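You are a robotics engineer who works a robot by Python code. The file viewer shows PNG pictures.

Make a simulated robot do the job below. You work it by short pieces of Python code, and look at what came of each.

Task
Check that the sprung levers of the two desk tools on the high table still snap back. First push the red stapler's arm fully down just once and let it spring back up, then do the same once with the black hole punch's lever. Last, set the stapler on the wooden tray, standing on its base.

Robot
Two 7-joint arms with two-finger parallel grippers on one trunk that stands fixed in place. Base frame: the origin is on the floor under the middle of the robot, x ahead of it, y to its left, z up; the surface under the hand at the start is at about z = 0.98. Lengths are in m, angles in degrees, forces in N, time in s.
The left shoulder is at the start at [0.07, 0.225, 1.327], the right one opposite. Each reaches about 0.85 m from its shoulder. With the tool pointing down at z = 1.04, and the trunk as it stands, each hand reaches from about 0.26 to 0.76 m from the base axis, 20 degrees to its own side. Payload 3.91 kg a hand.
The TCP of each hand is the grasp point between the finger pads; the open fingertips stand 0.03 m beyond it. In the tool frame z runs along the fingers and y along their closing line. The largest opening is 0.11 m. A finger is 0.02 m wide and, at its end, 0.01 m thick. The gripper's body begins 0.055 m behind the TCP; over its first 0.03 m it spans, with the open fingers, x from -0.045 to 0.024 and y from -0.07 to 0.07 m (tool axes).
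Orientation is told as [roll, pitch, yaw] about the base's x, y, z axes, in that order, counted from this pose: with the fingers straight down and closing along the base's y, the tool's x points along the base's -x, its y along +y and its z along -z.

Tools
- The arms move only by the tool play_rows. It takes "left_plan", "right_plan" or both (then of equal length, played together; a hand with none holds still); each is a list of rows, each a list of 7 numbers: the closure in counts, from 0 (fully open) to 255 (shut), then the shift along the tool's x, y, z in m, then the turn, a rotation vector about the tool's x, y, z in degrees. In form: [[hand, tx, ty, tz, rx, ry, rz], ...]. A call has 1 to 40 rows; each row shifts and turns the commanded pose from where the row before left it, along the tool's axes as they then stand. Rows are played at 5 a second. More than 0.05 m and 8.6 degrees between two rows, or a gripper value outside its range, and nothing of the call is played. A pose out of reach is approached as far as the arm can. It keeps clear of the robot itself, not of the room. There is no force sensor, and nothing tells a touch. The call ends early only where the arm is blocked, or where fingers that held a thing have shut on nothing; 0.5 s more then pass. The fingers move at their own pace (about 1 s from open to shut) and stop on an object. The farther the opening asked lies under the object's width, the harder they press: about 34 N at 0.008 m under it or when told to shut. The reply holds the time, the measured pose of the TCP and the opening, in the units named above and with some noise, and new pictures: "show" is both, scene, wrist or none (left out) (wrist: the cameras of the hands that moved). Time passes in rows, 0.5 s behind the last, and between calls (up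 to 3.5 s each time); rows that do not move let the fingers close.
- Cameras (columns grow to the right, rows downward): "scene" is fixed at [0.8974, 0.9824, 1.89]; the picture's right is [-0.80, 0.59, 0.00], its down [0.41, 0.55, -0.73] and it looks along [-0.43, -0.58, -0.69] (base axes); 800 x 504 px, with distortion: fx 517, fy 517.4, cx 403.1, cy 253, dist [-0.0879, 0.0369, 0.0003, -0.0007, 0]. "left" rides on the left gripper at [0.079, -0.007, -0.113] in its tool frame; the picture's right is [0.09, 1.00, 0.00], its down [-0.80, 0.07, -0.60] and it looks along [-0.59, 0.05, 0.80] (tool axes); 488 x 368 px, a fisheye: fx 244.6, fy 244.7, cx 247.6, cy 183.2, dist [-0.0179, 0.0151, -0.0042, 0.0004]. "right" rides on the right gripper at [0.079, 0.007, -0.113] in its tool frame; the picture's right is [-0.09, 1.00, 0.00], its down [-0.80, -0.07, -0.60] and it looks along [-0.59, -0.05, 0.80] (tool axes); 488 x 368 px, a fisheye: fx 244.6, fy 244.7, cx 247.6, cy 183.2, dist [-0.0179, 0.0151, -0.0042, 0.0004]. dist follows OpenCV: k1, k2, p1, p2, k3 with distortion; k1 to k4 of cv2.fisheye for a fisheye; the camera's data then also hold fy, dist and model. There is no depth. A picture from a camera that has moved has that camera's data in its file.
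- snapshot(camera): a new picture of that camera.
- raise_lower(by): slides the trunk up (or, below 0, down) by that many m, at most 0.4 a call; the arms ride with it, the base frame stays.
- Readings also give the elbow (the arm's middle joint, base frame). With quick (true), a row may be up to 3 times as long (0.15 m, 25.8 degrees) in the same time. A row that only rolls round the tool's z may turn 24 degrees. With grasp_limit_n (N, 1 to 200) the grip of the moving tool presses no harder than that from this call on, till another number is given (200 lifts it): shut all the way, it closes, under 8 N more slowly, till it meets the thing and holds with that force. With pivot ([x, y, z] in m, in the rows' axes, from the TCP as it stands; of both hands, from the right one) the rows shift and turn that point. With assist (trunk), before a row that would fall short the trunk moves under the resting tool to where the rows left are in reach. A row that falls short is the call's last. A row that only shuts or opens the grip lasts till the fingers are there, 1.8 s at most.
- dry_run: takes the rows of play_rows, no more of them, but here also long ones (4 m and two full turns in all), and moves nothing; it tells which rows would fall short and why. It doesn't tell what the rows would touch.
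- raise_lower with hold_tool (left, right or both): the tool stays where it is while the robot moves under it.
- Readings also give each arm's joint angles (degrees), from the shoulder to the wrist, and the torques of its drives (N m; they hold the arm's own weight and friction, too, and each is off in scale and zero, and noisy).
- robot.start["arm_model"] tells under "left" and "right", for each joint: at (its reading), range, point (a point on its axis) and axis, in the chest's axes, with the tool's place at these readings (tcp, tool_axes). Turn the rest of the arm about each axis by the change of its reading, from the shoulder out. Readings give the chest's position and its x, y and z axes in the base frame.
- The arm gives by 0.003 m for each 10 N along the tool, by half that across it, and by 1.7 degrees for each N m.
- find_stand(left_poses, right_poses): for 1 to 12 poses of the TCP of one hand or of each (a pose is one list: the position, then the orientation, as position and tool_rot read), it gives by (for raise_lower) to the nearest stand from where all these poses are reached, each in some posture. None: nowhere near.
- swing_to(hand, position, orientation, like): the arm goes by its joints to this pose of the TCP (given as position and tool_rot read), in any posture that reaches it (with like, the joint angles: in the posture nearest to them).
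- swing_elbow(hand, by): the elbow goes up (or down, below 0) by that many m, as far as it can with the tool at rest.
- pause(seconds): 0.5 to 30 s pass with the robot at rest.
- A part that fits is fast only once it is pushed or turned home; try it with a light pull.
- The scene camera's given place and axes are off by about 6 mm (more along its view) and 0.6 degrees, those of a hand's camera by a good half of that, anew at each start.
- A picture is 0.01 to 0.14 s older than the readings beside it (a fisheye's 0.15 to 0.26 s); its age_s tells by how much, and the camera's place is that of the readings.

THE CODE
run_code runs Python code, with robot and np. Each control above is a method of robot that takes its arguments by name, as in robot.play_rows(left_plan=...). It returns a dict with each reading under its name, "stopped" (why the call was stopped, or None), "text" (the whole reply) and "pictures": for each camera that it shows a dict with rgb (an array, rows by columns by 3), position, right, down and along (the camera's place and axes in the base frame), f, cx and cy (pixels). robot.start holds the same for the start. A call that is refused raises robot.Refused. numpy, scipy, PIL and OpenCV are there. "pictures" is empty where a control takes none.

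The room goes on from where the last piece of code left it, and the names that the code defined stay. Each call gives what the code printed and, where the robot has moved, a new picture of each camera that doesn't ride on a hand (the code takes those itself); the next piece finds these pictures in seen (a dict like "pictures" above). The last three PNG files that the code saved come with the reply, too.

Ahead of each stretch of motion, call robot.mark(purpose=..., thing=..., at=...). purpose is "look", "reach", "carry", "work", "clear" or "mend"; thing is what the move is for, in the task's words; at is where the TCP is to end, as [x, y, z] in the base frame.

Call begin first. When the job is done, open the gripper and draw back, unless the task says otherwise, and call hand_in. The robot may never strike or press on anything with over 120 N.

Request:
begin()

```text
The code runs in /workdir/runs/start0.
clock: 0.0
left_position: [0.3004, 0.3264, 1.301]
left_tool_rot: [0.1, 0.1, 0.0]
left_opening: 0.11
left_joint angles: [20.3, 137.3, 11.1, 129.8, -81.1, 55.6, 130.4]
left_joint torques: [4.94, 8.66, 3.46, -5.37, -0.06, 0.0, 0.05]
left_elbow: [0.0103, 0.4262, 1.5418]
right_position: [0.4246, -0.3751, 1.2831]
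right_tool_rot: [0.1, 0.1, -0.1]
right_opening: 0.1099
right_joint angles: [-7.6, 140.9, 13.6, 104.5, -74.7, 48.5, 121.4]
right_joint torques: [14.27, 8.17, 5.23, -4.84, 0.02, -0.07, -0.17]
right_elbow: [0.1211, -0.4125, 1.5594]
trunk travel left (down, up): [-0.822, 0.118]
chest position: [0.005, 0.0, 1.3273]
chest axes: [[1.0, 0.0, -0.0024], [0.0, 1.0, 0.0001], [0.0024, -0.0001, 1.0]]
at 0 s; pictures: scene
```

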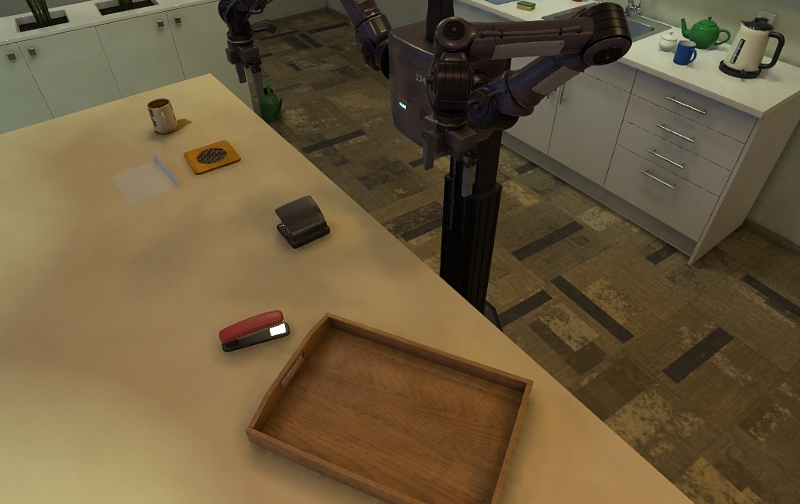

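```python
import cv2, numpy as np
from PIL import Image
print(robot.start.keys())
print(robot.start['arm_model'])
P=robot.start['pictures']['scene']
print({k:v for k,v in P.items() if k!='rgb'})
l=robot.snapshot(camera='left'); r=robot.snapshot(camera='right')
print(l['text'])
L0=l['pictures']['left']; R0=r['pictures']['right']
print({k:v for k,v in L0.items() if k!='rgb'})
def save(im,name,s=2): Image.fromarray(cv2.resize(im,None,fx=s,fy=s,interpolation=cv2.INTER_CUBIC)).save(name)
save(L0['rgb'],'l.png'); save(R0['rgb'],'r.png')
save(P['rgb'][170:380,190:370],'s.png',5)
```

```text
dict_keys(['stopped', 'text', 'clock', 'left_position', 'left_tool_rot', 'left_opening', 'left_joint angles', 'left_joint torques', 'left_elbow', 'right_position', 'right_tool_rot', 'right_opening', 'right_joint angles', 'right_joint torques', 'right_elbow', 'trunk travel left (down, up)', 'chest position', 'chest axes', 'pictures', 'arm_model'])
{'left': {'at': [20.3, 137.26, 11.1, 129.84, -81.15, 55.59, 130.38], 'range': [[-66.0, 170.0], [-23.0, 147.0], [-147.0, 147.0], [2.0, 144.0], [-84.0, 84.0], [-115.0, 115.0], [-172.0, 172.0]], 'point': [[0.0668, 0.1551, 0.0003], [0.0668, 0.2251, 0.0003], [0.0437, 0.2862, 0.0623], [0.0074, 0.4259, 0.2161], [0.2527, 0.2797, 0.2087], [0.2929, 0.3268, 0.1665], [0.2931, 0.3268, 0.1115]], 'axis': [[0.0, -1.0, 0.0001], [0.9371, 0.0, 0.3492], [0.2564, -0.6787, -0.6881], [0.413, 0.7206, -0.5569], [-0.3629, -0.4306, -0.8264], [-0.7618, 0.6478, -0.003], [-0.0039, 0.0001, 1.0]], 'slides': [False, False, False, False, False, False, False], 'tcp': [0.2937, 0.3268, -0.0235], 'tool_axes': [[-1.0, -0.0001, -0.0039], [-0.0001, 1.0, -0.0001], [0.0039, -0.0001, -1.0]]}, 'right': {'at': [-7.55, 140.89, 13.57, 104.47, -74.67, 48.51, 121.42], 'range': [[-66.0, 170.0], [-23.0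, 147.0], [-147.0, 147.0], [2.0, 144.0], [-84.0, 84.0], [-115.0, 115.0], [-172.0, 172.0]], 'point': [[0.0668, -0.1549, 0.0004], [0.0668, -0.2249, 0.0004], [0.0758, -0.2817, 0.0696], [0.1165, -0.4105, 0.2317], [0.3875, -0.3266, 0.1978], [0.417, -0.3746, 0.1482], [0.4172, -0.3746, 0.0932]], 'axis': [[0.0, -1.0, 0.0001], [-0.9916, 0.0, 0.129], [0.1001, -0.6307, 0.7695], [-0.1536, 0.7543, 0.6383], [0.3426, -0.5652, 0.7504], [0.8533, 0.5214, 0.0033], [0.0039, -0.0001, -1.0]], 'slides': [False, False, False, False, False, False, False], 'tcp': [0.4177, -0.3746, -0.0418], 'tool_axes': [[-1.0, -0.0001, -0.0039], [-0.0001, 1.0, -0.0001], [0.0039, -0.0001, -1.0]]}}
{'position': array([0.8974, 0.9824, 1.89  ]), 'right': array([-0.8045,  0.5939,  0.    ]), 'down': array([ 0.4078,  0.5524, -0.7271]), 'along': array([-0.4318, -0.585 , -0.6866]), 'f': 517.0, 'cx': 403.1, 'cy': 253.0, 'fy': 517.4, 'dist': array([-0.0879,  0.0369,  0.0003, -0.0007,  0.    ]), 'model': 'radial', 'age_s': 0.096}
taken
{'position': array([0.2224, 0.3181, 1.4145]), 'right': array([-8.94e-02,  9.96e-01,  6.00e-04]), 'down': array([0.8017, 0.0717, 0.5933]), 'along': array([ 0.5909,  0.0535, -0.805 ]), 'f': 244.6, 'cx': 247.6, 'cy': 183.2, 'fy': 244.7, 'dist': array([-0.0179,  0.0151, -0.0042,  0.0004]), 'model': 'fisheye', 'age_s': 0.178}
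at 0 s; pictures: l.png, r.png, s.png
```

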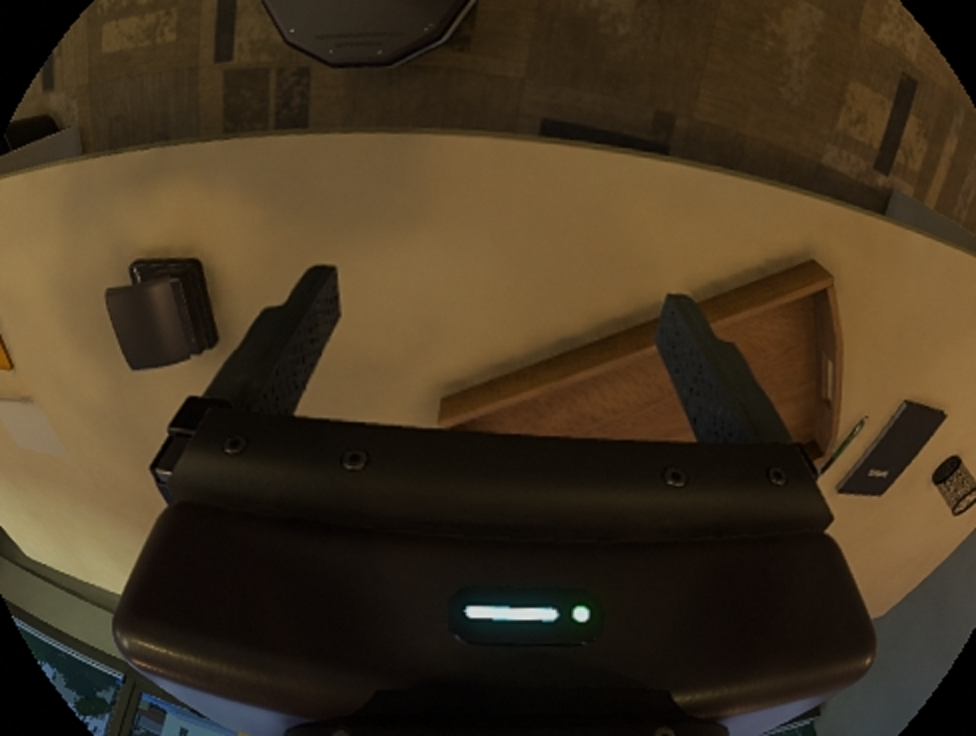

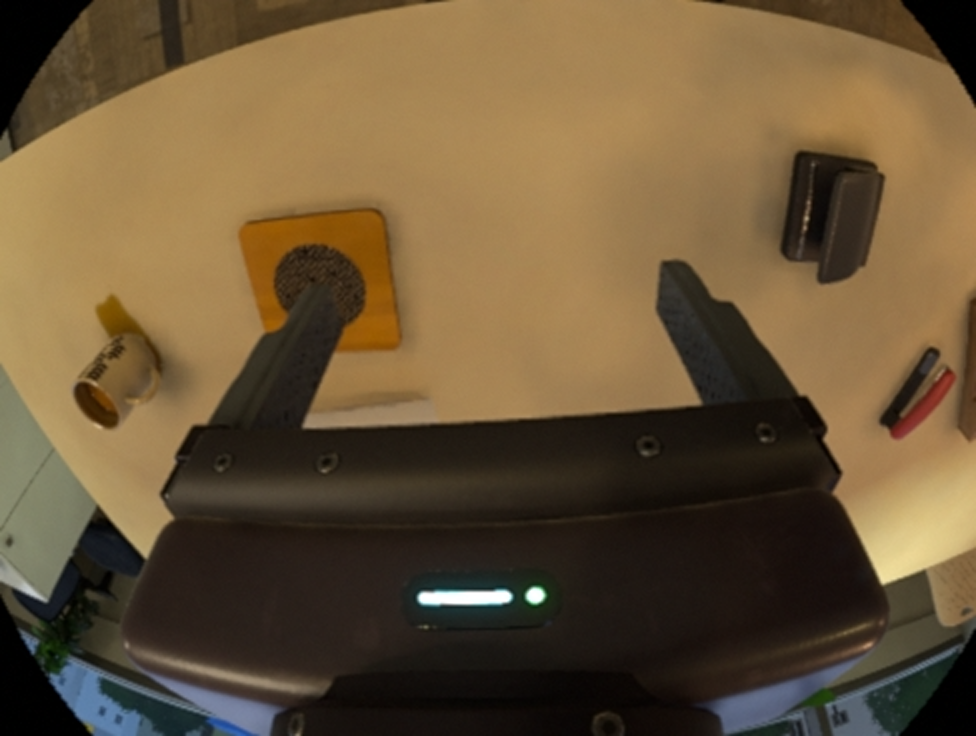

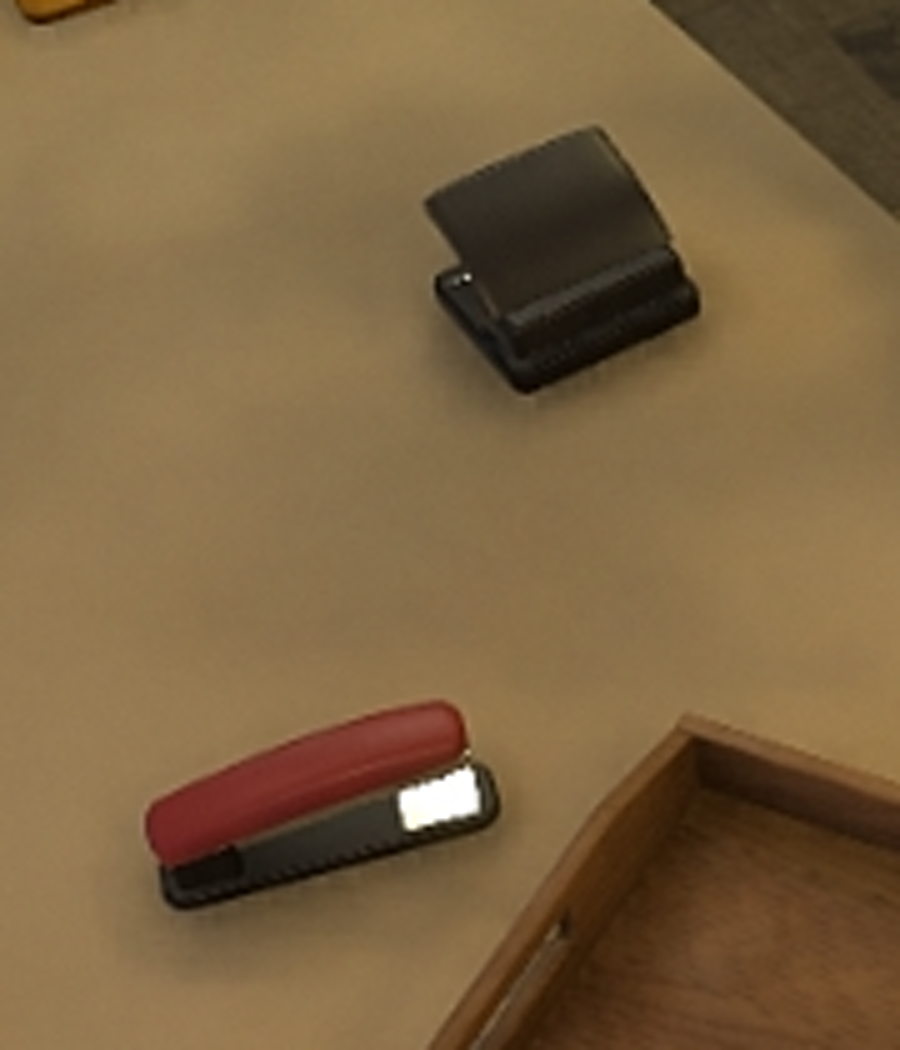

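```python
from scipy.spatial.transform import Rotation as Rot
def KK(C): return np.array([[C['f'],0,C['cx']],[0,C['fy'],C['cy']],[0,0,1.]])
def RC(C):
    M=np.array([C['right'],C['down'],C['along']],float); u,s,vt=np.linalg.svd(M); return u@vt
def ray(C,uv):
    p=np.array(uv,float).reshape(1,1,2)
    if C['model']=='fisheye': n=cv2.fisheye.undistortPoints(p,KK(C),np.array(C['dist'],float).reshape(4,1))
    else: n=cv2.undistortPoints(p,KK(C),np.array(C['dist'],float))
    d=RC(C).T@np.array([n[0,0,0],n[0,0,1],1.]); return np.array(C['position'],float),d/np.linalg.norm(d)
def onz(C,uv,z):
    o,d=ray(C,uv); return o+d*(z-o[2])/d[2]
def proj(C,X):
    X=np.atleast_2d(np.array(X,float)); Y=(X-np.array(C['position']))@RC(C).T
    if C['model']=='fisheye':
        r=np.hypot(Y[:,0],Y[:,1]); th=np.arctan2(r,Y[:,2]); k=C['dist']
        td=th*(1+k[0]*th**2+k[1]*th**4+k[2]*th**6+k[3]*th**8); s=td/np.maximum(r,1e-9)
        return np.c_[C['f']*Y[:,0]*s+C['cx'],C['fy']*Y[:,1]*s+C['cy']]
    return cv2.projectPoints(Y.reshape(-1,1,3),np.zeros(3),np.zeros(3),KK(C),np.array(C['dist'],float))[0].reshape(-1,2)
def tri(obs):
    A=np.zeros((3,3));b=np.zeros(3);rs=[]
    for C,uv in obs:
        o,d=ray(C,uv);M=np.eye(3)-np.outer(d,d);A+=M;b+=M@o;rs.append((o,M))
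    X=np.linalg.solve(A,b); return X.round(4),[round(float(np.linalg.norm(M@(X-o))),4) for o,M in rs]
def crop(C,x0,y0,x1,y1,s,name,gain=1.0,pts=None,grid=10,lines=None):
    im=C['rgb'][y0:y1,x0:x1].astype(float)/255
    im=(np.clip(im**(1/gain),0,1)*255).astype(np.uint8)
    im=cv2.resize(im,None,fx=s,fy=s,interpolation=cv2.INTER_CUBIC).copy()
    f=lambda u,v:(int(round((u-x0+.5)*s)),int(round((v-y0+.5)*s)))
    if grid:
        for u in range((x0//grid+1)*grid,x1,grid):
            cv2.line(im,(f(u,0)[0],0),(f(u,0)[0],8),(255,255,0),1); cv2.putText(im,str(u),(f(u,0)[0]-12,20),0,0.35,(255,255,0),1)
            for v in range((y0//grid+1)*grid,y1,grid): cv2.circle(im,f(u,v),1,(0,255,255),-1)
        for v in range((y0//grid+1)*grid,y1,grid):
            cv2.line(im,(0,f(0,v)[1]),(8,f(0,v)[1]),(255,255,0),1); cv2.putText(im,str(v),(10,f(0,v)[1]+4),0,0.35,(255,255,0),1)
    if pts is not None:
        for p in proj(C,pts): cv2.circle(im,f(*p),3,(0,255,0),1)
    if lines is not None:
        for ln in lines:
            q=proj(C,ln)
            for a,b in zip(q[:-1],q[1:]): cv2.line(im,f(*a),f(*b),(0,255,0),1)
    if name: Image.fromarray(im).save(name)
    return im
S0=P
crop(S0,205,295,305,365,10,'a.png',1.5)
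crop(S0,260,185,345,260,10,'b.png',1.8)
crop(R0,380,60,488,230,6,'c.png',1.6)
for n,uv in dict(st_rear=(224,351),st_front=(289,333),p1=(295,248),p2=(329,233),p3=(277,229),t1=(328,314),t2=(533,381),t3=(247,431)).items(): print(n,onz(S0,uv,0.98))
```

```text
st_rear [0.81867198 0.22517829 0.98      ]
st_front [0.681377  0.2644544 0.98     ]
p1 [0.53987835 0.02497948 0.98      ]
p2 [0.43841723 0.02651808 0.98      ]
p3 [ 0.54376738 -0.07207293  0.98      ]
t1 [0.58356813 0.26837363 0.98      ]
t2 [0.3375387  0.67228249 0.98      ]
t3 [0.85653513 0.42723441 0.98      ]
at 0 s; pictures: a.png, b.png, c.png
```

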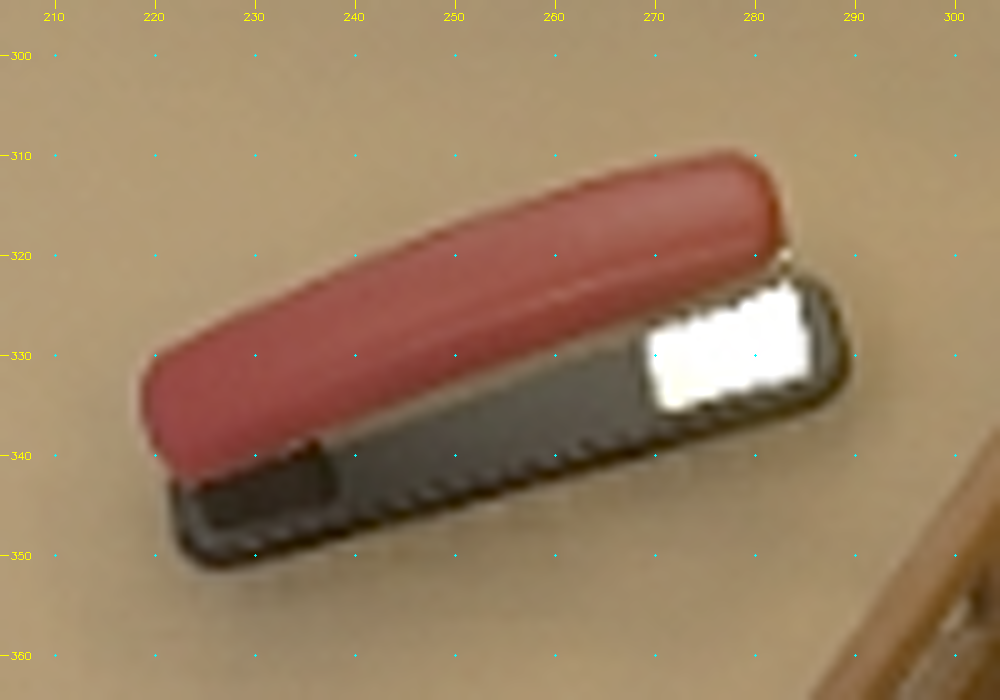

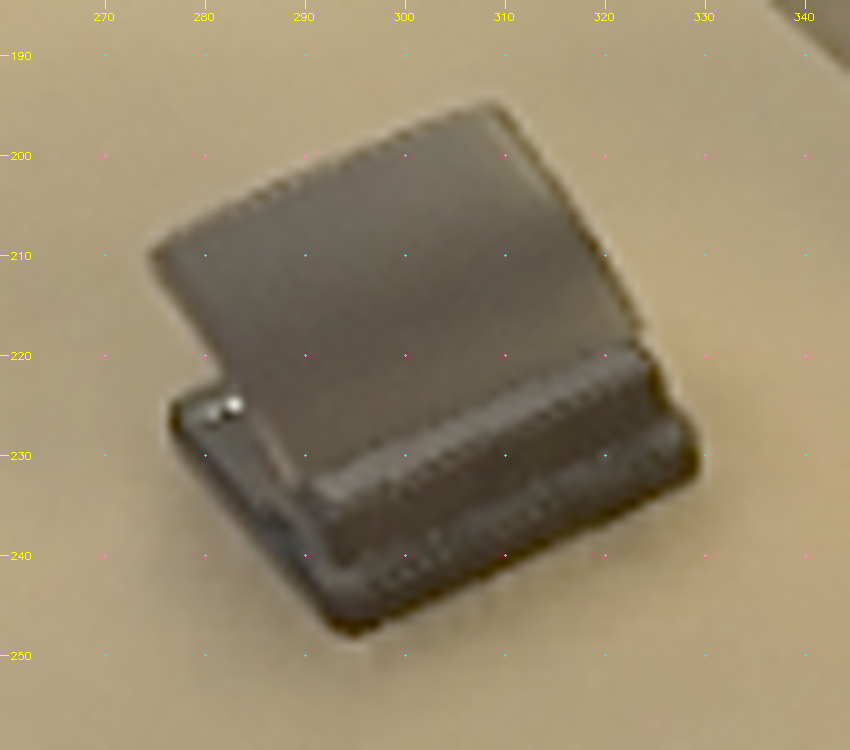

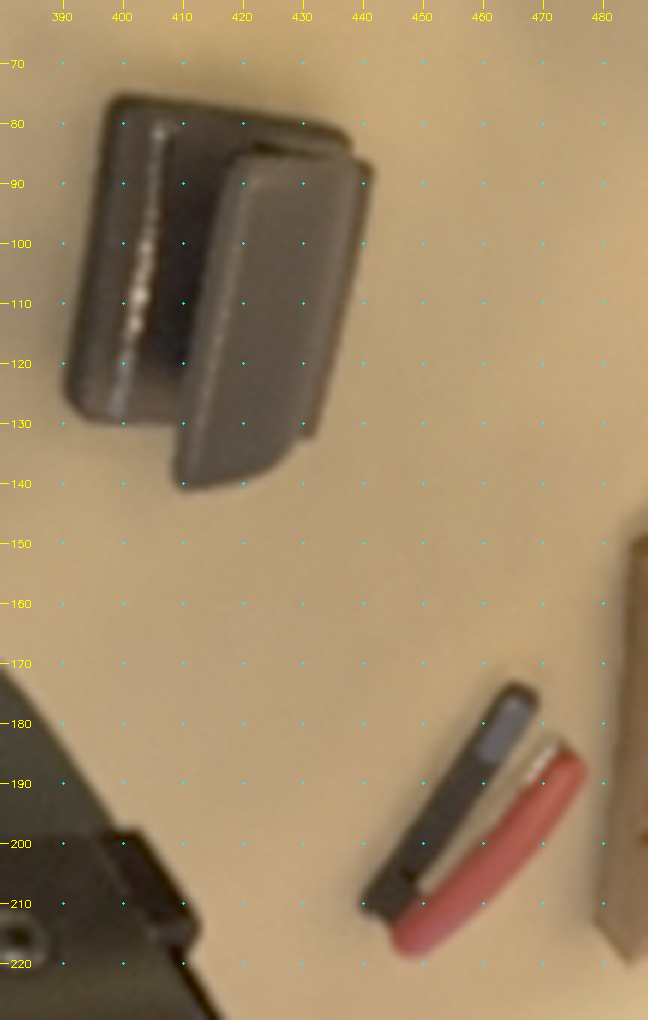

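```python
crop(L0,40,115,125,200,10,'a.png',1.8)
crop(L0,200,110,440,250,4,'b.png',1.5)
crop(S0,230,300,550,504,3,'c.png',1.3,grid=20)
print('stapler arm front',tri([(S0,(280,315)),(R0,(475,186))]))
print('stapler arm rear',tri([(S0,(220.5,335)),(R0,(447,217))]))
print('anvil',tri([(S0,(277.5,329.3)),(R0,(463.5,181))]))
print('punch lever far corner',tri([(S0,(274.8,210)),(R0,(409,140.5)),(L0,(66,184))]))
print('punch lever near corner',tri([(S0,(309,195)),(R0,(420,86)),(L0,(53.5,145))]))
print('punch base far/right',tri([(S0,(277,226)),(R0,(391.5,127.5))]))
print('tray corner',tri([(S0,(327.5,313.5)),(L0,(219.5,212))]), tri([(S0,(533,381)),(L0,(416,139))]))
print('coaster',tri([(S0,(241,159)),(R0,(190,105))]),tri([(S0,(196,175)),(R0,(199,173))]),tri([(S0,(226,140)),(R0,(120,113))]))
```

```text
stapler arm front (array([0.6844, 0.2418, 1.0221]), [0.0001, 0.0001])
stapler arm rear (array([0.8111, 0.2009, 1.0049]), [0.0008, 0.0008])
anvil (array([0.6981, 0.237 , 0.9774]), [0.0014, 0.0014])
punch lever far corner (array([ 0.535 , -0.0809,  1.0402]), [0.0034, 0.0018, 0.0039])
punch lever near corner (array([ 0.4299, -0.0806,  1.0409]), [0.0027, 0.0035, 0.0023])
punch base far/right (array([ 0.5364, -0.0858,  0.9776]), [0.001, 0.001])
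tray corner (array([0.5971, 0.2916, 1.0165]), [0.0031, 0.0031]) (array([0.364 , 0.6862, 1.0219]), [0.0007, 0.0007])
coaster (array([ 0.4742, -0.4857,  0.9613]), [0.0006, 0.0006]) (array([ 0.6273, -0.4967,  0.9576]), [0.0019, 0.0019]) (array([ 0.4661, -0.6391,  0.9568]), [0.0002, 0.0002])
at 0 s; pictures: a.png, b.png, c.png
```

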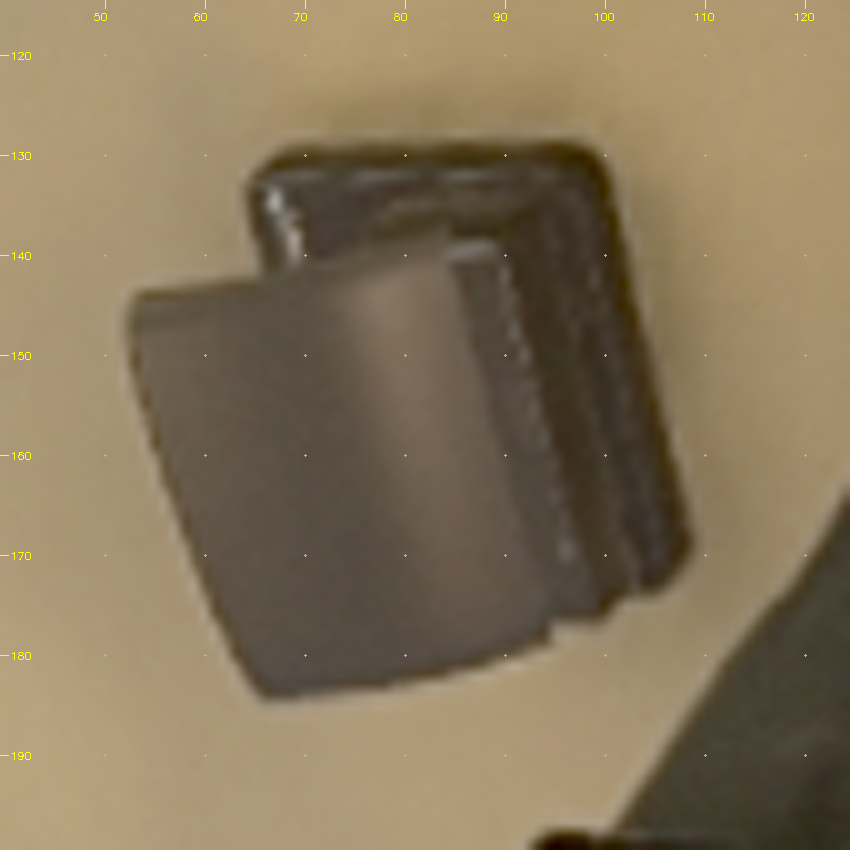

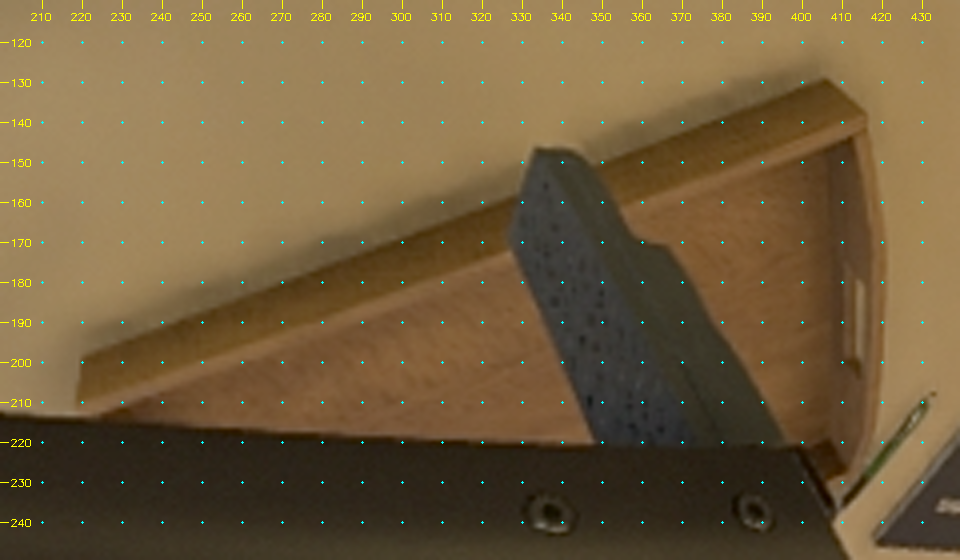

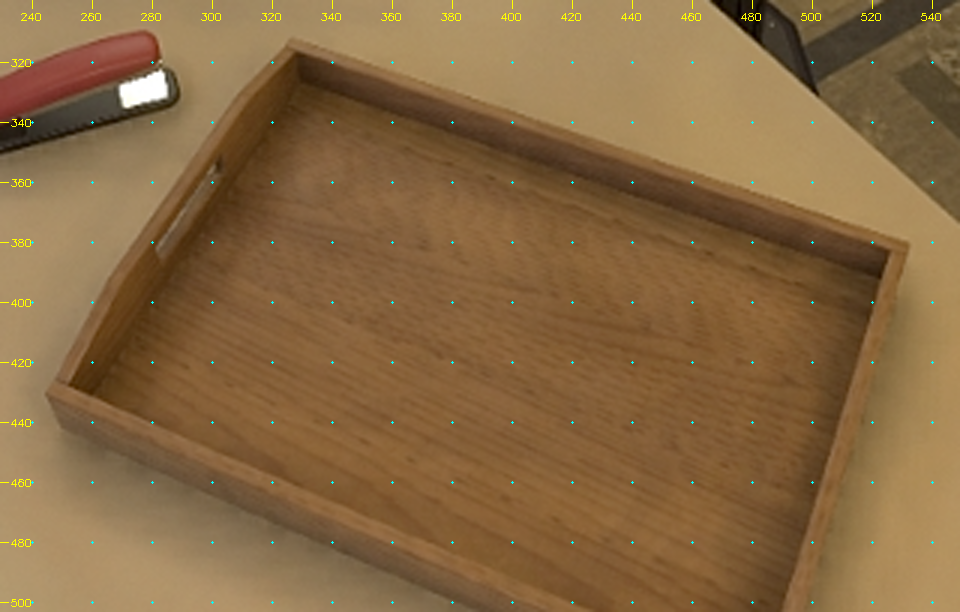

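```python
from scipy.spatial.transform import Slerp
RB=np.diag([-1.,1,-1])
def Rof(rpy): return Rot.from_euler('xyz',rpy,degrees=True).as_matrix()@RB
cmd={'left':(np.array(robot.start['left_position']),Rof(robot.start['left_tool_rot'])),
     'right':(np.array(robot.start['right_position']),Rof(robot.start['right_tool_rot']))}
def to_rows(start,poses,grips):
    p,R=start; rows=[]
    for (q,Q),g in zip(poses,grips):
        t=R.T@(q-p); rv=Rot.from_matrix(R.T@Q).as_rotvec(degrees=True)
        rows.append([int(g)]+[float(v) for v in t]+[float(v) for v in rv]); p,R=q,Q
    return rows
def ease(n):
    t=np.arange(1,n+1)/n; return (1-np.cos(np.pi*t))/2
def bez(start,ctrl,rpy,n,rot_done=1.0):
    p,R=start; Pn=np.array([p]+[np.array(c,float) for c in ctrl])
    ts=np.linspace(0,1,400); from scipy.special import comb
    k=len(Pn)-1; B=sum(comb(k,i)*((1-ts)**(k-i)*ts**i)[:,None]*Pn[i] for i in range(k+1))
    s=np.r_[0,np.cumsum(np.linalg.norm(np.diff(B,axis=0),axis=1))]; s/=max(s[-1],1e-9)
    sl=Slerp([0,1],Rot.from_matrix([R,Rof(rpy)]))
    return [(np.array([np.interp(e,s,B[:,j]) for j in range(3)]),sl(min(1,e/rot_done)).as_matrix()) for e in ease(n)]
for z in (0.97,0.98):
    print(z,[onz(S0,uv,z).round(3) for uv in [(229,351.3),(284,336.5),(250,442.5)]], onz(L0,(220,199),z).round(3), onz(L0,(406,129),z).round(3))
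print([onz(S0,uv,1.02).round(3) for uv in [(326,312),(532.5,381),(245,431)]])
for nm,pose in dict(press=[0.70,0.237,1.03,0,0,-17],grasp=[0.75,0.222,1.015,0,0,-17],place=[0.60,0.52,1.03,0,0,30],up=[0.74,0.24,1.12,0,0,-17]).items():
    print(nm,robot.find_stand(left_poses=[pose])['text'])
    print('   ',robot.dry_run(left_plan=to_rows(cmd['left'],[(np.array(pose[:3]),Rof(pose[3:]))],[0]))['text'])
```

```text
0.97 [array([0.809, 0.224, 0.97 ]), array([0.693, 0.259, 0.97 ]), array([0.861, 0.446, 0.97 ])] [0.601 0.286 0.97 ] [0.365 0.692 0.97 ]
0.98 [array([0.81 , 0.232, 0.98 ]), array([0.695, 0.267, 0.98 ]), array([0.862, 0.452, 0.98 ])] [0.593 0.287 0.98 ] [0.361 0.684 0.98 ]
[array([0.598, 0.292, 1.02 ]), array([0.363, 0.685, 1.02 ]), array([0.861, 0.45 , 1.02 ])]
press by: None
    left hand would fall short: row 1 (row 1: joint 1, 2 at its end (1 is at the shoulder); short by 0.146 m and 5.0 degrees; another posture of the arm reaches the last pose; with assist the robot looks for a place from which the rows are in reach)
grasp by: None
    left hand would fall short: row 1 (row 1: joint 1, 2 at its end (1 is at the shoulder); short by 0.204 m and 6.0 degrees; no clear posture reaches the last pose from here; it does with the tool turned by [14.0, -26.0, 0.0] degrees about the base axes; with assist the robot looks for a place from which the rows are in reach)
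place by: -0.1
    left hand would fall short: row 1 (row 1: joint 1, 2 at its end (1 is at the shoulder); short by 0.018 m and 1.0 degrees; another posture of the arm reaches the last pose; with assist the robot looks for a place from which the rows are in reach)
up by: None
    left hand would fall short: row 1 (row 1: joint 2, 5 at its end (1 is at the shoulder); short by 0.183 m and 6.0 degrees; no clear posture reaches the last pose from here; it does with the tool turned by [14.0, -26.0, 0.0] degrees about the base axes; with assist the robot looks for a place from which the rows are in reach)
at 0 s; pictures: scene
```

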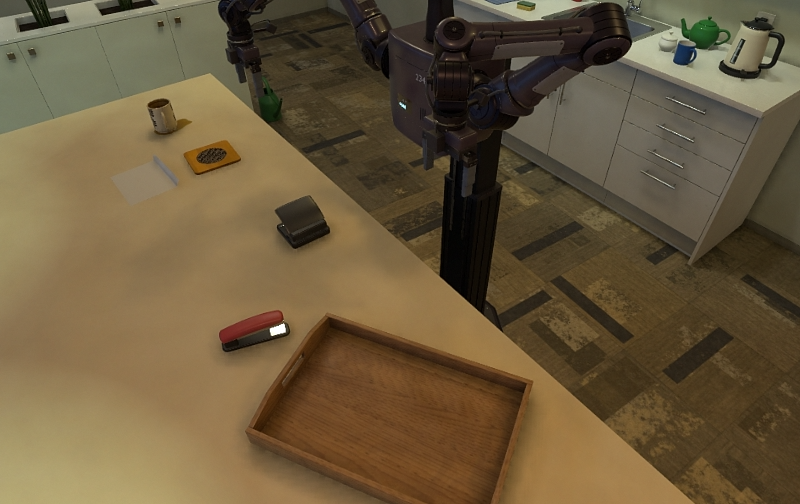

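```python
AM=robot.start['arm_model']
def fk(side,q,chest=None,full=False):
    m=AM[side]; R=np.eye(3); t=np.zeros(3); pts=[];axs=[]
    for i in range(7):
        a=np.array(m['axis'][i]);a=a/np.linalg.norm(a);p=np.array(m['point'][i])
        pts.append(R@p+t);axs.append(R@a)
        Ri=Rot.from_rotvec(a*np.radians(q[i]-m['at'][i])).as_matrix()
        t=R@(p-Ri@p)+t; R=R@Ri
    cp=np.array(robot.start['chest position'] if chest is None else chest); CA=np.array(robot.start['chest axes']).T
    X=CA@(R@np.array(m['tcp'])+t)+cp; Q=CA@R@np.array(m['tool_axes']).T
    if full: return X,Q,[CA@p+cp for p in pts],[CA@a for a in axs]
    return X,Q
print(fk('left',robot.start['left_joint angles'])[0])
for pitch in (-15,-25,-35,-45):
  for nm,pose in dict(press=[0.69,0.24,1.03,0,pitch,-17],grasp=[0.745,0.222,1.01,0,pitch,-17],up=[0.72,0.24,1.12,0,pitch,-17]).items():
    print(pitch,nm,robot.find_stand(left_poses=[pose])['text'])
    print('   ',robot.dry_run(left_plan=to_rows(cmd['left'],[(np.array(pose[:3]),Rof(pose[3:]))],[0]))['text'])
```

```text
[0.29887814 0.32678709 1.3033669 ]
-15 press by: -0.1
    left hand would fall short: row 1 (row 1: joint 1, 2 at its end (1 is at the shoulder); short by 0.077 m and 3.0 degrees; another posture of the arm reaches the last pose; with assist the robot looks for a place from which the rows are in reach)
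-15 grasp by: None
    left hand would fall short: row 1 (row 1: joint 1, 2 at its end (1 is at the shoulder); short by 0.149 m and 6.0 degrees; another posture of the arm reaches the last pose; with assist the robot looks for a place from which the rows are in reach)
-15 up by: 0.0
    left hand would fall short: row 1 (row 1: joint 1, 2 at its end (1 is at the shoulder); short by 0.089 m and 4.0 degrees; another posture of the arm reaches the last pose; with assist the robot looks for a place from which the rows are in reach)
-25 press by: -0.1
    left hand would fall short: row 1 (row 1: joint 1, 2 at its end (1 is at the shoulder); short by 0.041 m and 2.0 degrees; another posture of the arm reaches the last pose; with assist the robot looks for a place from which the rows are in reach)
-25 grasp by: -0.1
    left hand would fall short: row 1 (row 1: joint 1, 2 at its end (1 is at the shoulder); short by 0.113 m and 6.0 degrees; another posture of the arm reaches the last pose; with assist the robot looks for a place from which the rows are in reach)
-25 up by: 0.0
    left hand would fall short: row 1 (row 1: joint 1, 2 at its end (1 is at the shoulder); short by 0.04 m and 2.0 degrees; another posture of the arm reaches the last pose; with assist the robot looks for a place from which the rows are in reach)
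-35 press by: -0.1
    left hand would fall short: row 1 (row 1: joint 1, 2 at its end (1 is at the shoulder); short by 0.015 m and 1.0 degrees; another posture of the arm reaches the last pose; with assist the robot looks for a place from which the rows are in reach)
-35 grasp by: -0.1
    left hand would fall short: row 1 (row 1: joint 1, 2 at its end (1 is at the shoulder); short by 0.085 m and 6.0 degrees; another posture of the arm reaches the last pose; with assist the robot looks for a place from which the rows are in reach)
-35 up by: 0.0
    every row is in reach
-45 press by: 0.0
    left hand would fall short: row 1 (row 1: joint 1, 2 at its end (1 is at the shoulder); short by 0.005 m and 0.0 degrees; another posture of the arm reaches the last pose; with assist the robot looks for a place from which the rows are in reach)
-45 grasp by: -0.2
    left hand would fall short: row 1 (row 1: joint 1, 2 at its end (1 is at the shoulder); short by 0.067 m and 5.0 degrees; another posture of the arm reaches the last pose; with assist the robot looks for a place from which the rows are in reach)
-45 up by: 0.0
    every row is in reach
at 0 s; pictures: scene
```

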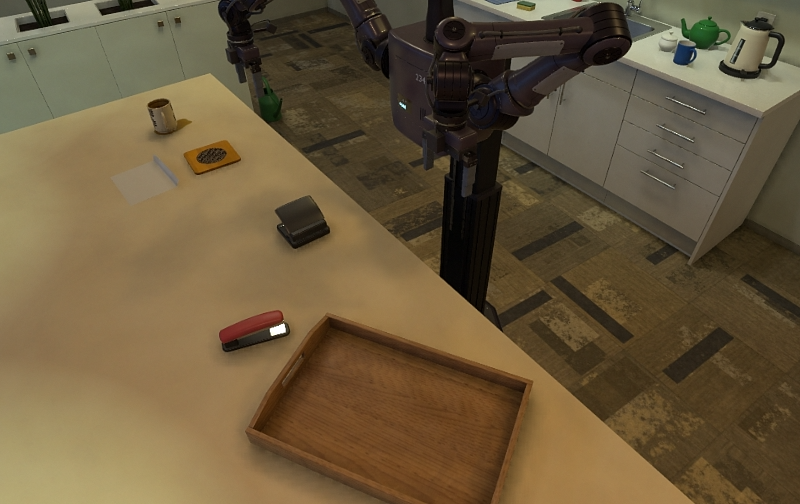

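```python
from scipy.optimize import least_squares, minimize
def rodr(a,th):
    K=np.array([[0,-a[2],a[1]],[a[2],0,-a[0]],[-a[1],a[0],0]]); return np.eye(3)+np.sin(th)*K+(1-np.cos(th))*K@K
MM={s:dict(ax=[np.array(a)/np.linalg.norm(a) for a in AM[s]['axis']],pt=np.array(AM[s]['point']),at=np.array(AM[s]['at']),tcp=np.array(AM[s]['tcp']),TA=np.array(AM[s]['tool_axes']).T,rg=np.array(AM[s]['range'])) for s in AM}
CA0=np.array(robot.start['chest axes']).T; CP0=np.array(robot.start['chest position'])
def fk(side,q,dz=0,full=False):
    m=MM[side]; R=np.eye(3); t=np.zeros(3); pts=[];axs=[]
    for i in range(7):
        a=m['ax'][i];p=m['pt'][i]
        pts.append(R@p+t);axs.append(R@a)
        Ri=rodr(a,np.radians(q[i]-m['at'][i])); t=R@(p-Ri@p)+t; R=R@Ri
    cp=CP0+[0,0,dz]
    X=CA0@(R@m['tcp']+t)+cp; Q=CA0@R@m['TA']
    if full: return X,Q,np.array(pts)@CA0.T+cp,np.array(axs)@CA0.T
    return X,Q
def jac(side,q,dz=0):
    X,Q,pts,axs=fk(side,q,dz,True); return np.r_[np.cross(axs,X-pts).T,axs.T],X,Q
def ik(side,pose,q0,dz=0):
    m=MM[side];T=Rof(pose[3:]);p=np.array(pose[:3])
    def f(q):
        X,Q=fk(side,q,dz); return np.r_[X-p,0.2*Rot.from_matrix(Q@T.T).as_rotvec()]
    def J(q):
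        j=jac(side,q,dz)[0]*np.pi/180; j[3:]*=0.2; return j
    r=least_squares(f,np.clip(q0,m['rg'][:,0]+2.1,m['rg'][:,1]-2.1),J,bounds=(m['rg'][:,0]+2,m['rg'][:,1]-2),max_nfev=60)
    return r.x,np.linalg.norm(r.fun)
m=MM['left']; print([round(float(np.linalg.norm(m['pt'][a]-m['pt'][b])),3) for a,b in ((1,3),(3,5))],np.linalg.norm(m['tcp']-m['pt'][5]))
rng=np.random.default_rng(0)
import time;t0=time.time()
for dz in (0,-0.1):
  for pose in ([0.69,0.24,1.03,0,-10,-17],[0.69,0.24,1.03,0,-20,-17],[0.74,0.222,1.01,0,-25,-17],[0.74,0.222,1.01,0,-35,-17]):
    sols=[]
    for k in range(25):
        q,e=ik('left',pose,rng.uniform(m['rg'][:,0],m['rg'][:,1]),dz)
        if e<5e-4: sols.append((np.minimum(q-m['rg'][:,0],m['rg'][:,1]-q).min(),q))
    sols.sort(key=lambda s:-s[0]); print(dz,pose,len(sols))
    for mg,q in sols[:6]: print('   ',round(mg),q.round(0),fk('left',q,dz,True)[2][3].round(2))
print(time.time()-t0)
```

```text
[0.301, 0.306] 0.19000168420306174
0 [0.69, 0.24, 1.03, 0, -10, -17] 5
    20 [ 50.   1.  10.  54. -31. -95.   6.] [0.31 0.23 1.15]
    5 [  73.  -11.   33.   26.   79.  -59. -102.] [0.36 0.18 1.26]
    4 [ 82.  16. -72.  25. -80. -16.  78.] [0.36 0.29 1.29]
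    4 [ 82.  16. -69.  25. -80. -18.  76.] [0.36 0.29 1.29]
    4 [  83.  -11.   73.   24.   80.  -22. -116.] [0.37 0.19 1.29]
0 [0.69, 0.24, 1.03, 0, -20, -17] 9
    26 [  99.   29. -121.   61.  -50.   13.  112.] [0.34 0.36 1.36]
    21 [ 87.  32. -95.  56. -63.  -1.  98.] [0.34 0.37 1.31]
    21 [ 87.  32. -95.  56. -63.  -1.  97.] [0.34 0.37 1.31]
    17 [ 82.  31. -84.  54. -67.  -8.  92.] [0.34 0.36 1.29]
    15 [ 80.  31. -78.  53. -69. -11.  90.] [0.33 0.36 1.28]
    11 [ 73.  30. -63.  51. -73. -22.  83.] [0.33 0.36 1.26]
0 [0.74, 0.222, 1.01, 0, -25, -17] 13
    31 [ 57.  12. -12.  40. -53. -60.  37.] [0.33 0.29 1.18]
    28 [ 84.  21. -95.  38. -56.   2.  91.] [0.36 0.31 1.29]
    26 [ 82.  21. -89.  37. -58.  -2.  87.] [0.36 0.31 1.29]
    25 [ 48.   2.   7.  51. -22. -75.  -1.] [0.31 0.24 1.14]
    24 [ 64.  17. -30.  35. -60. -45.  52.] [0.34 0.3  1.21]
    24 [ 48.   1.   8.  51. -19. -76.  -4.] [0.31 0.23 1.14]
0 [0.74, 0.222, 1.01, 0, -35, -17] 11
    43 [  86.   31. -104.   56.  -40.   -1.  101.] [0.34 0.36 1.3 ]
    41 [ 82.  32. -97.  56. -43.  -4.  96.] [0.33 0.37 1.29]
    40 [ 80.  32. -93.  55. -44.  -5.  94.] [0.33 0.37 1.28]
    33 [ 68.  31. -66.  53. -51. -19.  77.] [0.32 0.36 1.24]
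    32 [ 67.  30. -62.  52. -52. -21.  75.] [0.32 0.36 1.23]
    32 [ 65.  29. -57.  52. -52. -23.  72.] [0.32 0.36 1.22]
-0.1 [0.69, 0.24, 1.03, 0, -10, -17] 11
    8 [ 105.  -10.  121.   38.   76.   24. -136.] [0.36 0.19 1.29]
    7 [  55.    0.    4.   62.    1. -108.  -20.] [0.33 0.23 1.07]
    7 [  56.   -1.   10.   61.  -16. -108.   -8.] [0.33 0.22 1.07]
    5 [  63.   -2.   24.   49.  -60. -110.   28.] [0.35 0.22 1.11]
    2 [ 101.  -11.  110.   33.   82.   15. -130.] [0.37 0.19 1.28]
    2 [ 100.   17. -104.   33.  -82.   15.   90.] [0.36 0.29 1.27]
-0.1 [0.69, 0.24, 1.03, 0, -20, -17] 7
    13 [  50.   -0.    0.   71.   26. -102.  -42.] [0.31 0.22 1.05]
    5 [  61.   -3.   29.   54.  -79. -106.   42.] [0.34 0.22 1.1 ]
    3 [ 89.  31. -75.  53. -81. -11.  92.] [0.34 0.36 1.23]
    3 [  61.   -2.   29.   53.  -81. -106.   44.] [0.34 0.22 1.1 ]
    3 [ 88.  31. -73.  53. -81. -12.  92.] [0.34 0.36 1.22]
    2 [  62.   -2.   30.   52.  -82. -106.   45.] [0.34 0.22 1.1 ]
-0.1 [0.74, 0.222, 1.01, 0, -25, -17] 12
    23 [  97.   23. -104.   44.  -61.   10.   99.] [0.35 0.32 1.26]
    18 [ 94.  23. -95.  42. -66.   4.  94.] [0.36 0.32 1.25]
    18 [ 56.  -5.   7.  57.  28. -88. -46.] [0.33 0.2  1.08]
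    14 [ 89.  23. -81.  39. -70.  -6.  87.] [0.36 0.32 1.23]
    13 [ 88.  22. -78.  38. -71.  -8.  85.] [0.36 0.32 1.22]
    10 [ 83.  21. -61.  36. -74. -22.  78.] [0.36 0.32 1.2 ]
-0.1 [0.74, 0.222, 1.01, 0, -35, -17] 9
    24 [ 84.  34. -77.  58. -60. -12.  90.] [0.33 0.37 1.2 ]
    20 [ 56.  13.  -4.  56. -64. -63.  47.] [0.32 0.29 1.08]
    19 [ 74.  31. -55.  56. -65. -25.  79.] [0.33 0.36 1.16]
    18 [ 57.  15.  -8.  55. -66. -60.  50.] [0.33 0.3  1.09]
    18 [ 47.  -5.  14.  69. -11. -82. -16.] [0.3  0.2  1.04]
    17 [ 68.  27. -41.  55. -67. -35.  72.] [0.33 0.35 1.14]
5.420567750930786
at 0 s; pictures: none, as the robot has not moved
```

```python
q0=np.array(robot.start['left_joint angles'])
hover=[0.665,0.25,1.13,0,-22,-17]
for seed in ([87,32,-95,56,-63,-1,98],[99,29,-121,61,-50,13,112],[110,30,-125,60,-55,20,115]):
    q,e=ik('left',hover,np.array(seed,float)); print(q.round(0),e)
    for t in np.linspace(0,1,9):
        X,Q,pts,_=fk('left',q0+(q-q0)*t,0,True); print('   ',X.round(3),Rot.from_matrix(Q@RB).as_euler('xyz',degrees=True).round(0),pts[3].round(2))
for pose in ([0.483,-0.065,1.03,0,0,0],[0.483,-0.065,1.03,0,-20,0],[0.483,-0.065,1.03,0,0,90],[0.483,-0.065,1.03,0,0,45]):
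    print(pose,robot.dry_run(right_plan=to_rows(cmd['right'],[(np.array(pose[:3])+[0,0,0.12],Rof(pose[3:])),(np.array(pose[:3]),Rof(pose[3:]))],[0,0]))['text'])
```

```text
[ 98.  40. -95.  70. -71.   1. 104.] 0.0010363125844601677
    [0.299 0.327 1.303] [-0. -0.  0.] [0.01 0.43 1.54]
    [0.337 0.364 1.303] [-13.  -9.   5.] [0.   0.47 1.49]
    [0.377 0.393 1.283] [-24. -15.  11.] [0.01 0.5  1.43]
    [0.424 0.403 1.247] [-32. -17.  14.] [0.05 0.52 1.37]
    [0.476 0.387 1.204] [-36. -17.  13.] [0.1  0.52 1.33]
    [0.528 0.351 1.164] [-35. -17.  10.] [0.16 0.51 1.31]
    [0.576 0.307 1.134] [-29. -19.   3.] [0.22 0.49 1.31]
    [0.62  0.269 1.12 ] [-17. -21.  -6.] [0.27 0.45 1.33]
    [0.665 0.25  1.13 ] [ -0. -22. -17.] [0.31 0.4  1.36]
[ 111.   37. -118.   73.  -59.   13.  113.] 0.0003457402976193021
    [0.299 0.327 1.303] [-0. -0.  0.] [0.01 0.43 1.54]
    [0.334 0.361 1.297] [-15.  -8.   6.] [-0.    0.47  1.48]
    [0.374 0.382 1.271] [-29. -12.  12.] [0.01 0.51 1.42]
    [0.422 0.377 1.231] [-39. -13.  14.] [0.05 0.52 1.36]
    [0.475 0.347 1.188] [-43. -12.  12.] [0.1  0.52 1.33]
    [0.524 0.3   1.149] [-42. -13.   8.] [0.17 0.51 1.31]
    [0.568 0.256 1.12 ] [-34. -15.   1.] [0.23 0.48 1.32]
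    [0.613 0.237 1.108] [-20. -18.  -7.] [0.28 0.44 1.36]
    [0.665 0.25  1.13 ] [ -0. -22. -17.] [0.31 0.39 1.41]
[ 112.   36. -120.   73.  -58.   15.  113.] 0.002628595401371917
    [0.299 0.327 1.303] [-0. -0.  0.] [0.01 0.43 1.54]
    [0.334 0.361 1.297] [-16.  -8.   7.] [-0.    0.47  1.48]
    [0.374 0.381 1.27 ] [-30. -11.  12.] [0.01 0.51 1.42]
    [0.423 0.375 1.229] [-40. -12.  14.] [0.05 0.52 1.36]
    [0.476 0.343 1.186] [-44. -12.  12.] [0.11 0.52 1.32]
    [0.525 0.294 1.147] [-43. -12.   7.] [0.17 0.51 1.31]
    [0.568 0.251 1.117] [-35. -14.   0.] [0.23 0.48 1.33]
    [0.613 0.233 1.105] [-21. -17.  -8.] [0.28 0.44 1.36]
    [0.666 0.25  1.13 ] [ -0. -21. -17.] [0.31 0.39 1.41]
[0.483, -0.065, 1.03, 0, 0, 0] right hand would fall short: row 1, 2 (row 1: joint 2, 5 at its end (1 is at the shoulder); short by 0.082 m and 0.0 degrees; another posture of the arm reaches the last pose; with assist the robot looks for a place from which the rows are in reach)
[0.483, -0.065, 1.03, 0, -20, 0] right hand would fall short: row 1, 2 (row 1: joint 1, 2, 5 at its end (1 is at the shoulder); short by 0.038 m and 2.0 degrees; another posture of the arm reaches the last pose; with assist the robot looks for a place from which the rows are in reach)
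[0.483, -0.065, 1.03, 0, 0, 90] right hand would fall short: row 1, 2 (row 1: joint 2, 5 at its end (1 is at the shoulder); short by 0.079 m and 20.0 degrees; another posture of the arm reaches the last pose; with assist the robot looks for a place from which the rows are in reach)
[0.483, -0.065, 1.03, 0, 0, 45] right hand would fall short: row 1, 2 (row 1: joint 2, 5 at its end (1 is at the shoulder); short by 0.082 m and 10.0 degrees; another posture of the arm reaches the last pose; with assist the robot looks for a place from which the rows are in reach)
at 0 s; pictures: scene
```

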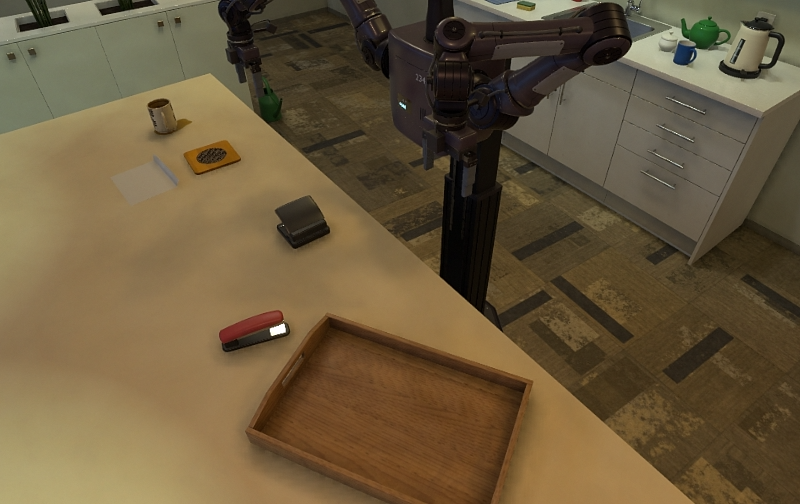

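```python
robot.mark(purpose='reach',thing="red stapler's arm",at=[0.69,0.24,1.07])
r=robot.swing_to(hand='left',position=hover[:3],orientation=hover[3:],like=[107,38,-112,72,-62,10,110])
print(r['text'])
cmd['left']=(np.array(hover[:3]),Rof(hover[3:]))
L1=robot.snapshot(camera='left')['pictures']['left']
crop(L1,0,0,488,368,2,'a.png',1.3,grid=0)
crop(L1,190,60,310,220,6,'b.png',1.5)
```

```text
clock: 4.6
left_position: [0.6655, 0.2499, 1.13]
left_tool_rot: [-0.3, -21.9, -16.7]
left_opening: 0.11
left_joint angles: [106.0, 39.6, -107.7, 72.9, -65.2, 7.4, 109.1]
left_joint torques: [24.06, -2.62, 7.19, -1.75, 0.52, -0.16, 0.09]
left_elbow: [0.3061, 0.4021, 1.3863]
right_position: [0.4248, -0.3754, 1.2831]
right_tool_rot: [0.1, 0.1, -0.1]
right_opening: 0.1099
right_joint angles: [-7.0, 140.8, 13.5, 104.8, -74.9, 48.6, 121.3]
right_joint torques: [13.97, 8.3, 5.4, -4.97, 0.0, -0.06, -0.15]
right_elbow: [0.1202, -0.4131, 1.5543]
trunk travel left (down, up): [-0.822, 0.118]
chest position: [0.006, -0.0012, 1.3268]
chest axes: [[1.0, 0.0, -0.0041], [0.0, 1.0, 0.0002], [0.0041, -0.0002, 1.0]]
at 5 s; pictures: scene, a.png, b.png
```

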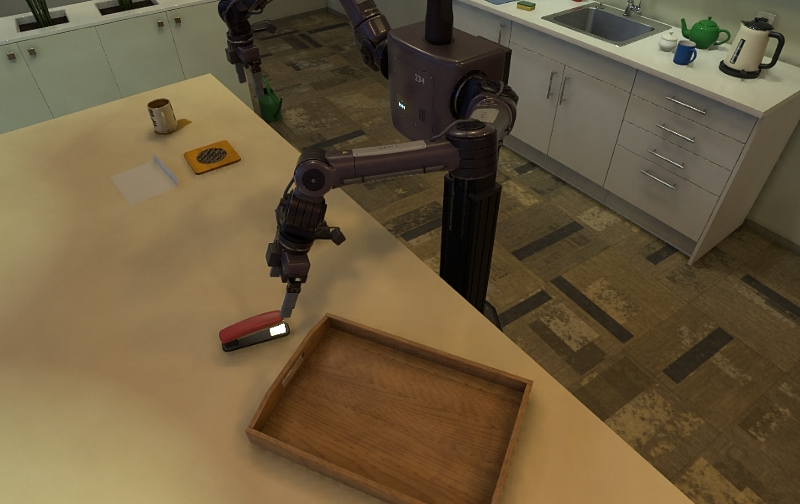

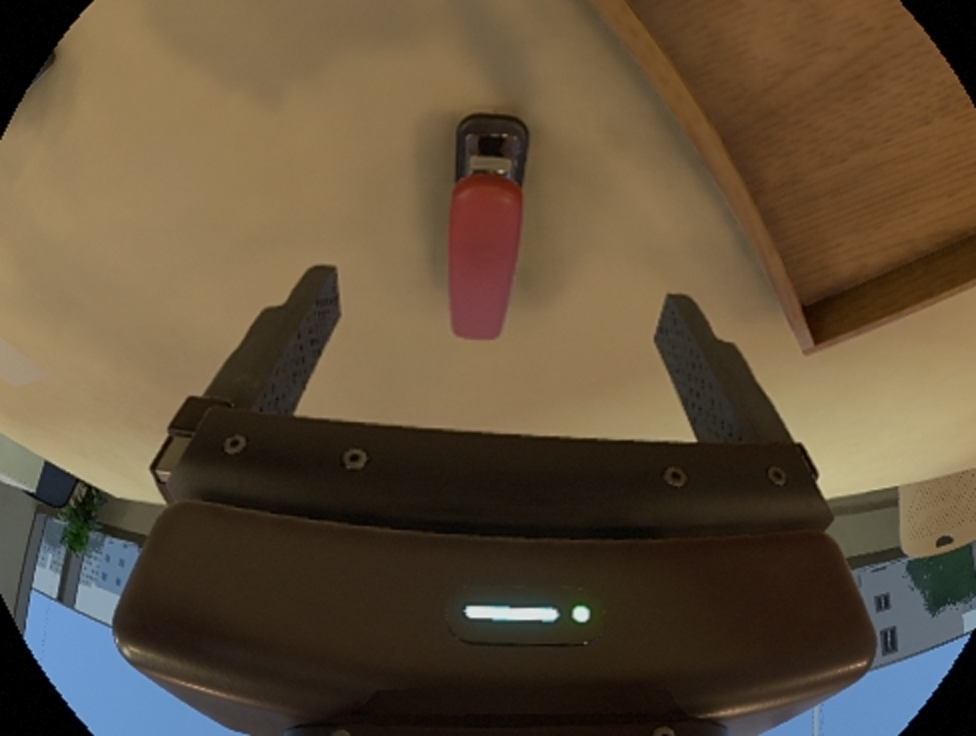

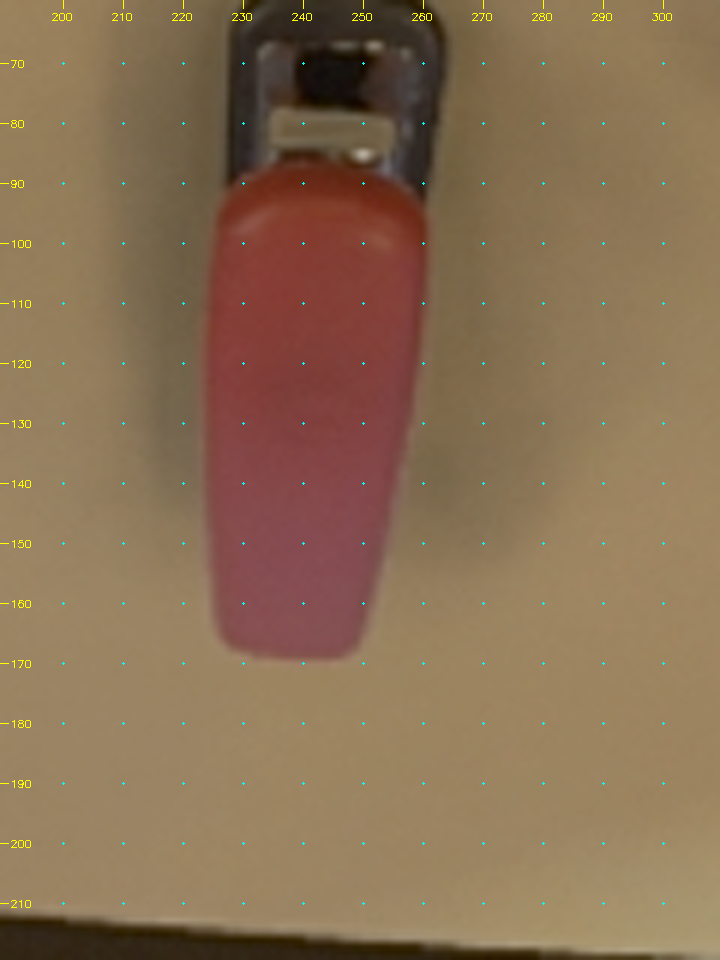

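```python
S1=seen['scene']
a=crop(S1,265,270,315,330,10,None,2.0); b=crop(S0,410,140,485,200,10,None,2.2)
Image.fromarray(np.hstack([a,b])).save('a.png')
a=crop(L1,140,120,185,170,10,None,1.8); b=crop(L1,318,135,363,185,10,None,1.8); c=crop(L1,385,140,430,190,10,None,1.5)
Image.fromarray(np.hstack([a,b,c])).save('b.png')
crop(L1,215,48,275,108,12,'c.png',1.8)
def toolpts(pos,rpy,pts): return np.array(pos)+np.array(pts)@Rof(rpy).T
tips=[[sx*0.01,sy*0.055,0.03] for sy in(-1,1) for sx in (1,-1)]
W=toolpts(r['left_position'],r['left_tool_rot'],tips)
print(proj(L1,W).round(1)); print(proj(S1,W).round(1))
print(proj(S0,toolpts(robot.start['left_position'],robot.start['left_tool_rot'],tips)).round(1))
r1=r
```

```text
[[166.9 130.9]
 [169.1 156.8]
 [330.1 143.9]
 [323.1 168.3]]
[[278.4 272. ]
 [269.2 271.6]
 [287.8 309. ]
 [278.  308.9]]
[[434.  164.1]
 [426.7 167.2]
 [468.4 188.7]
 [460.9 192.2]]
at 5 s; pictures: a.png, b.png, c.png
```

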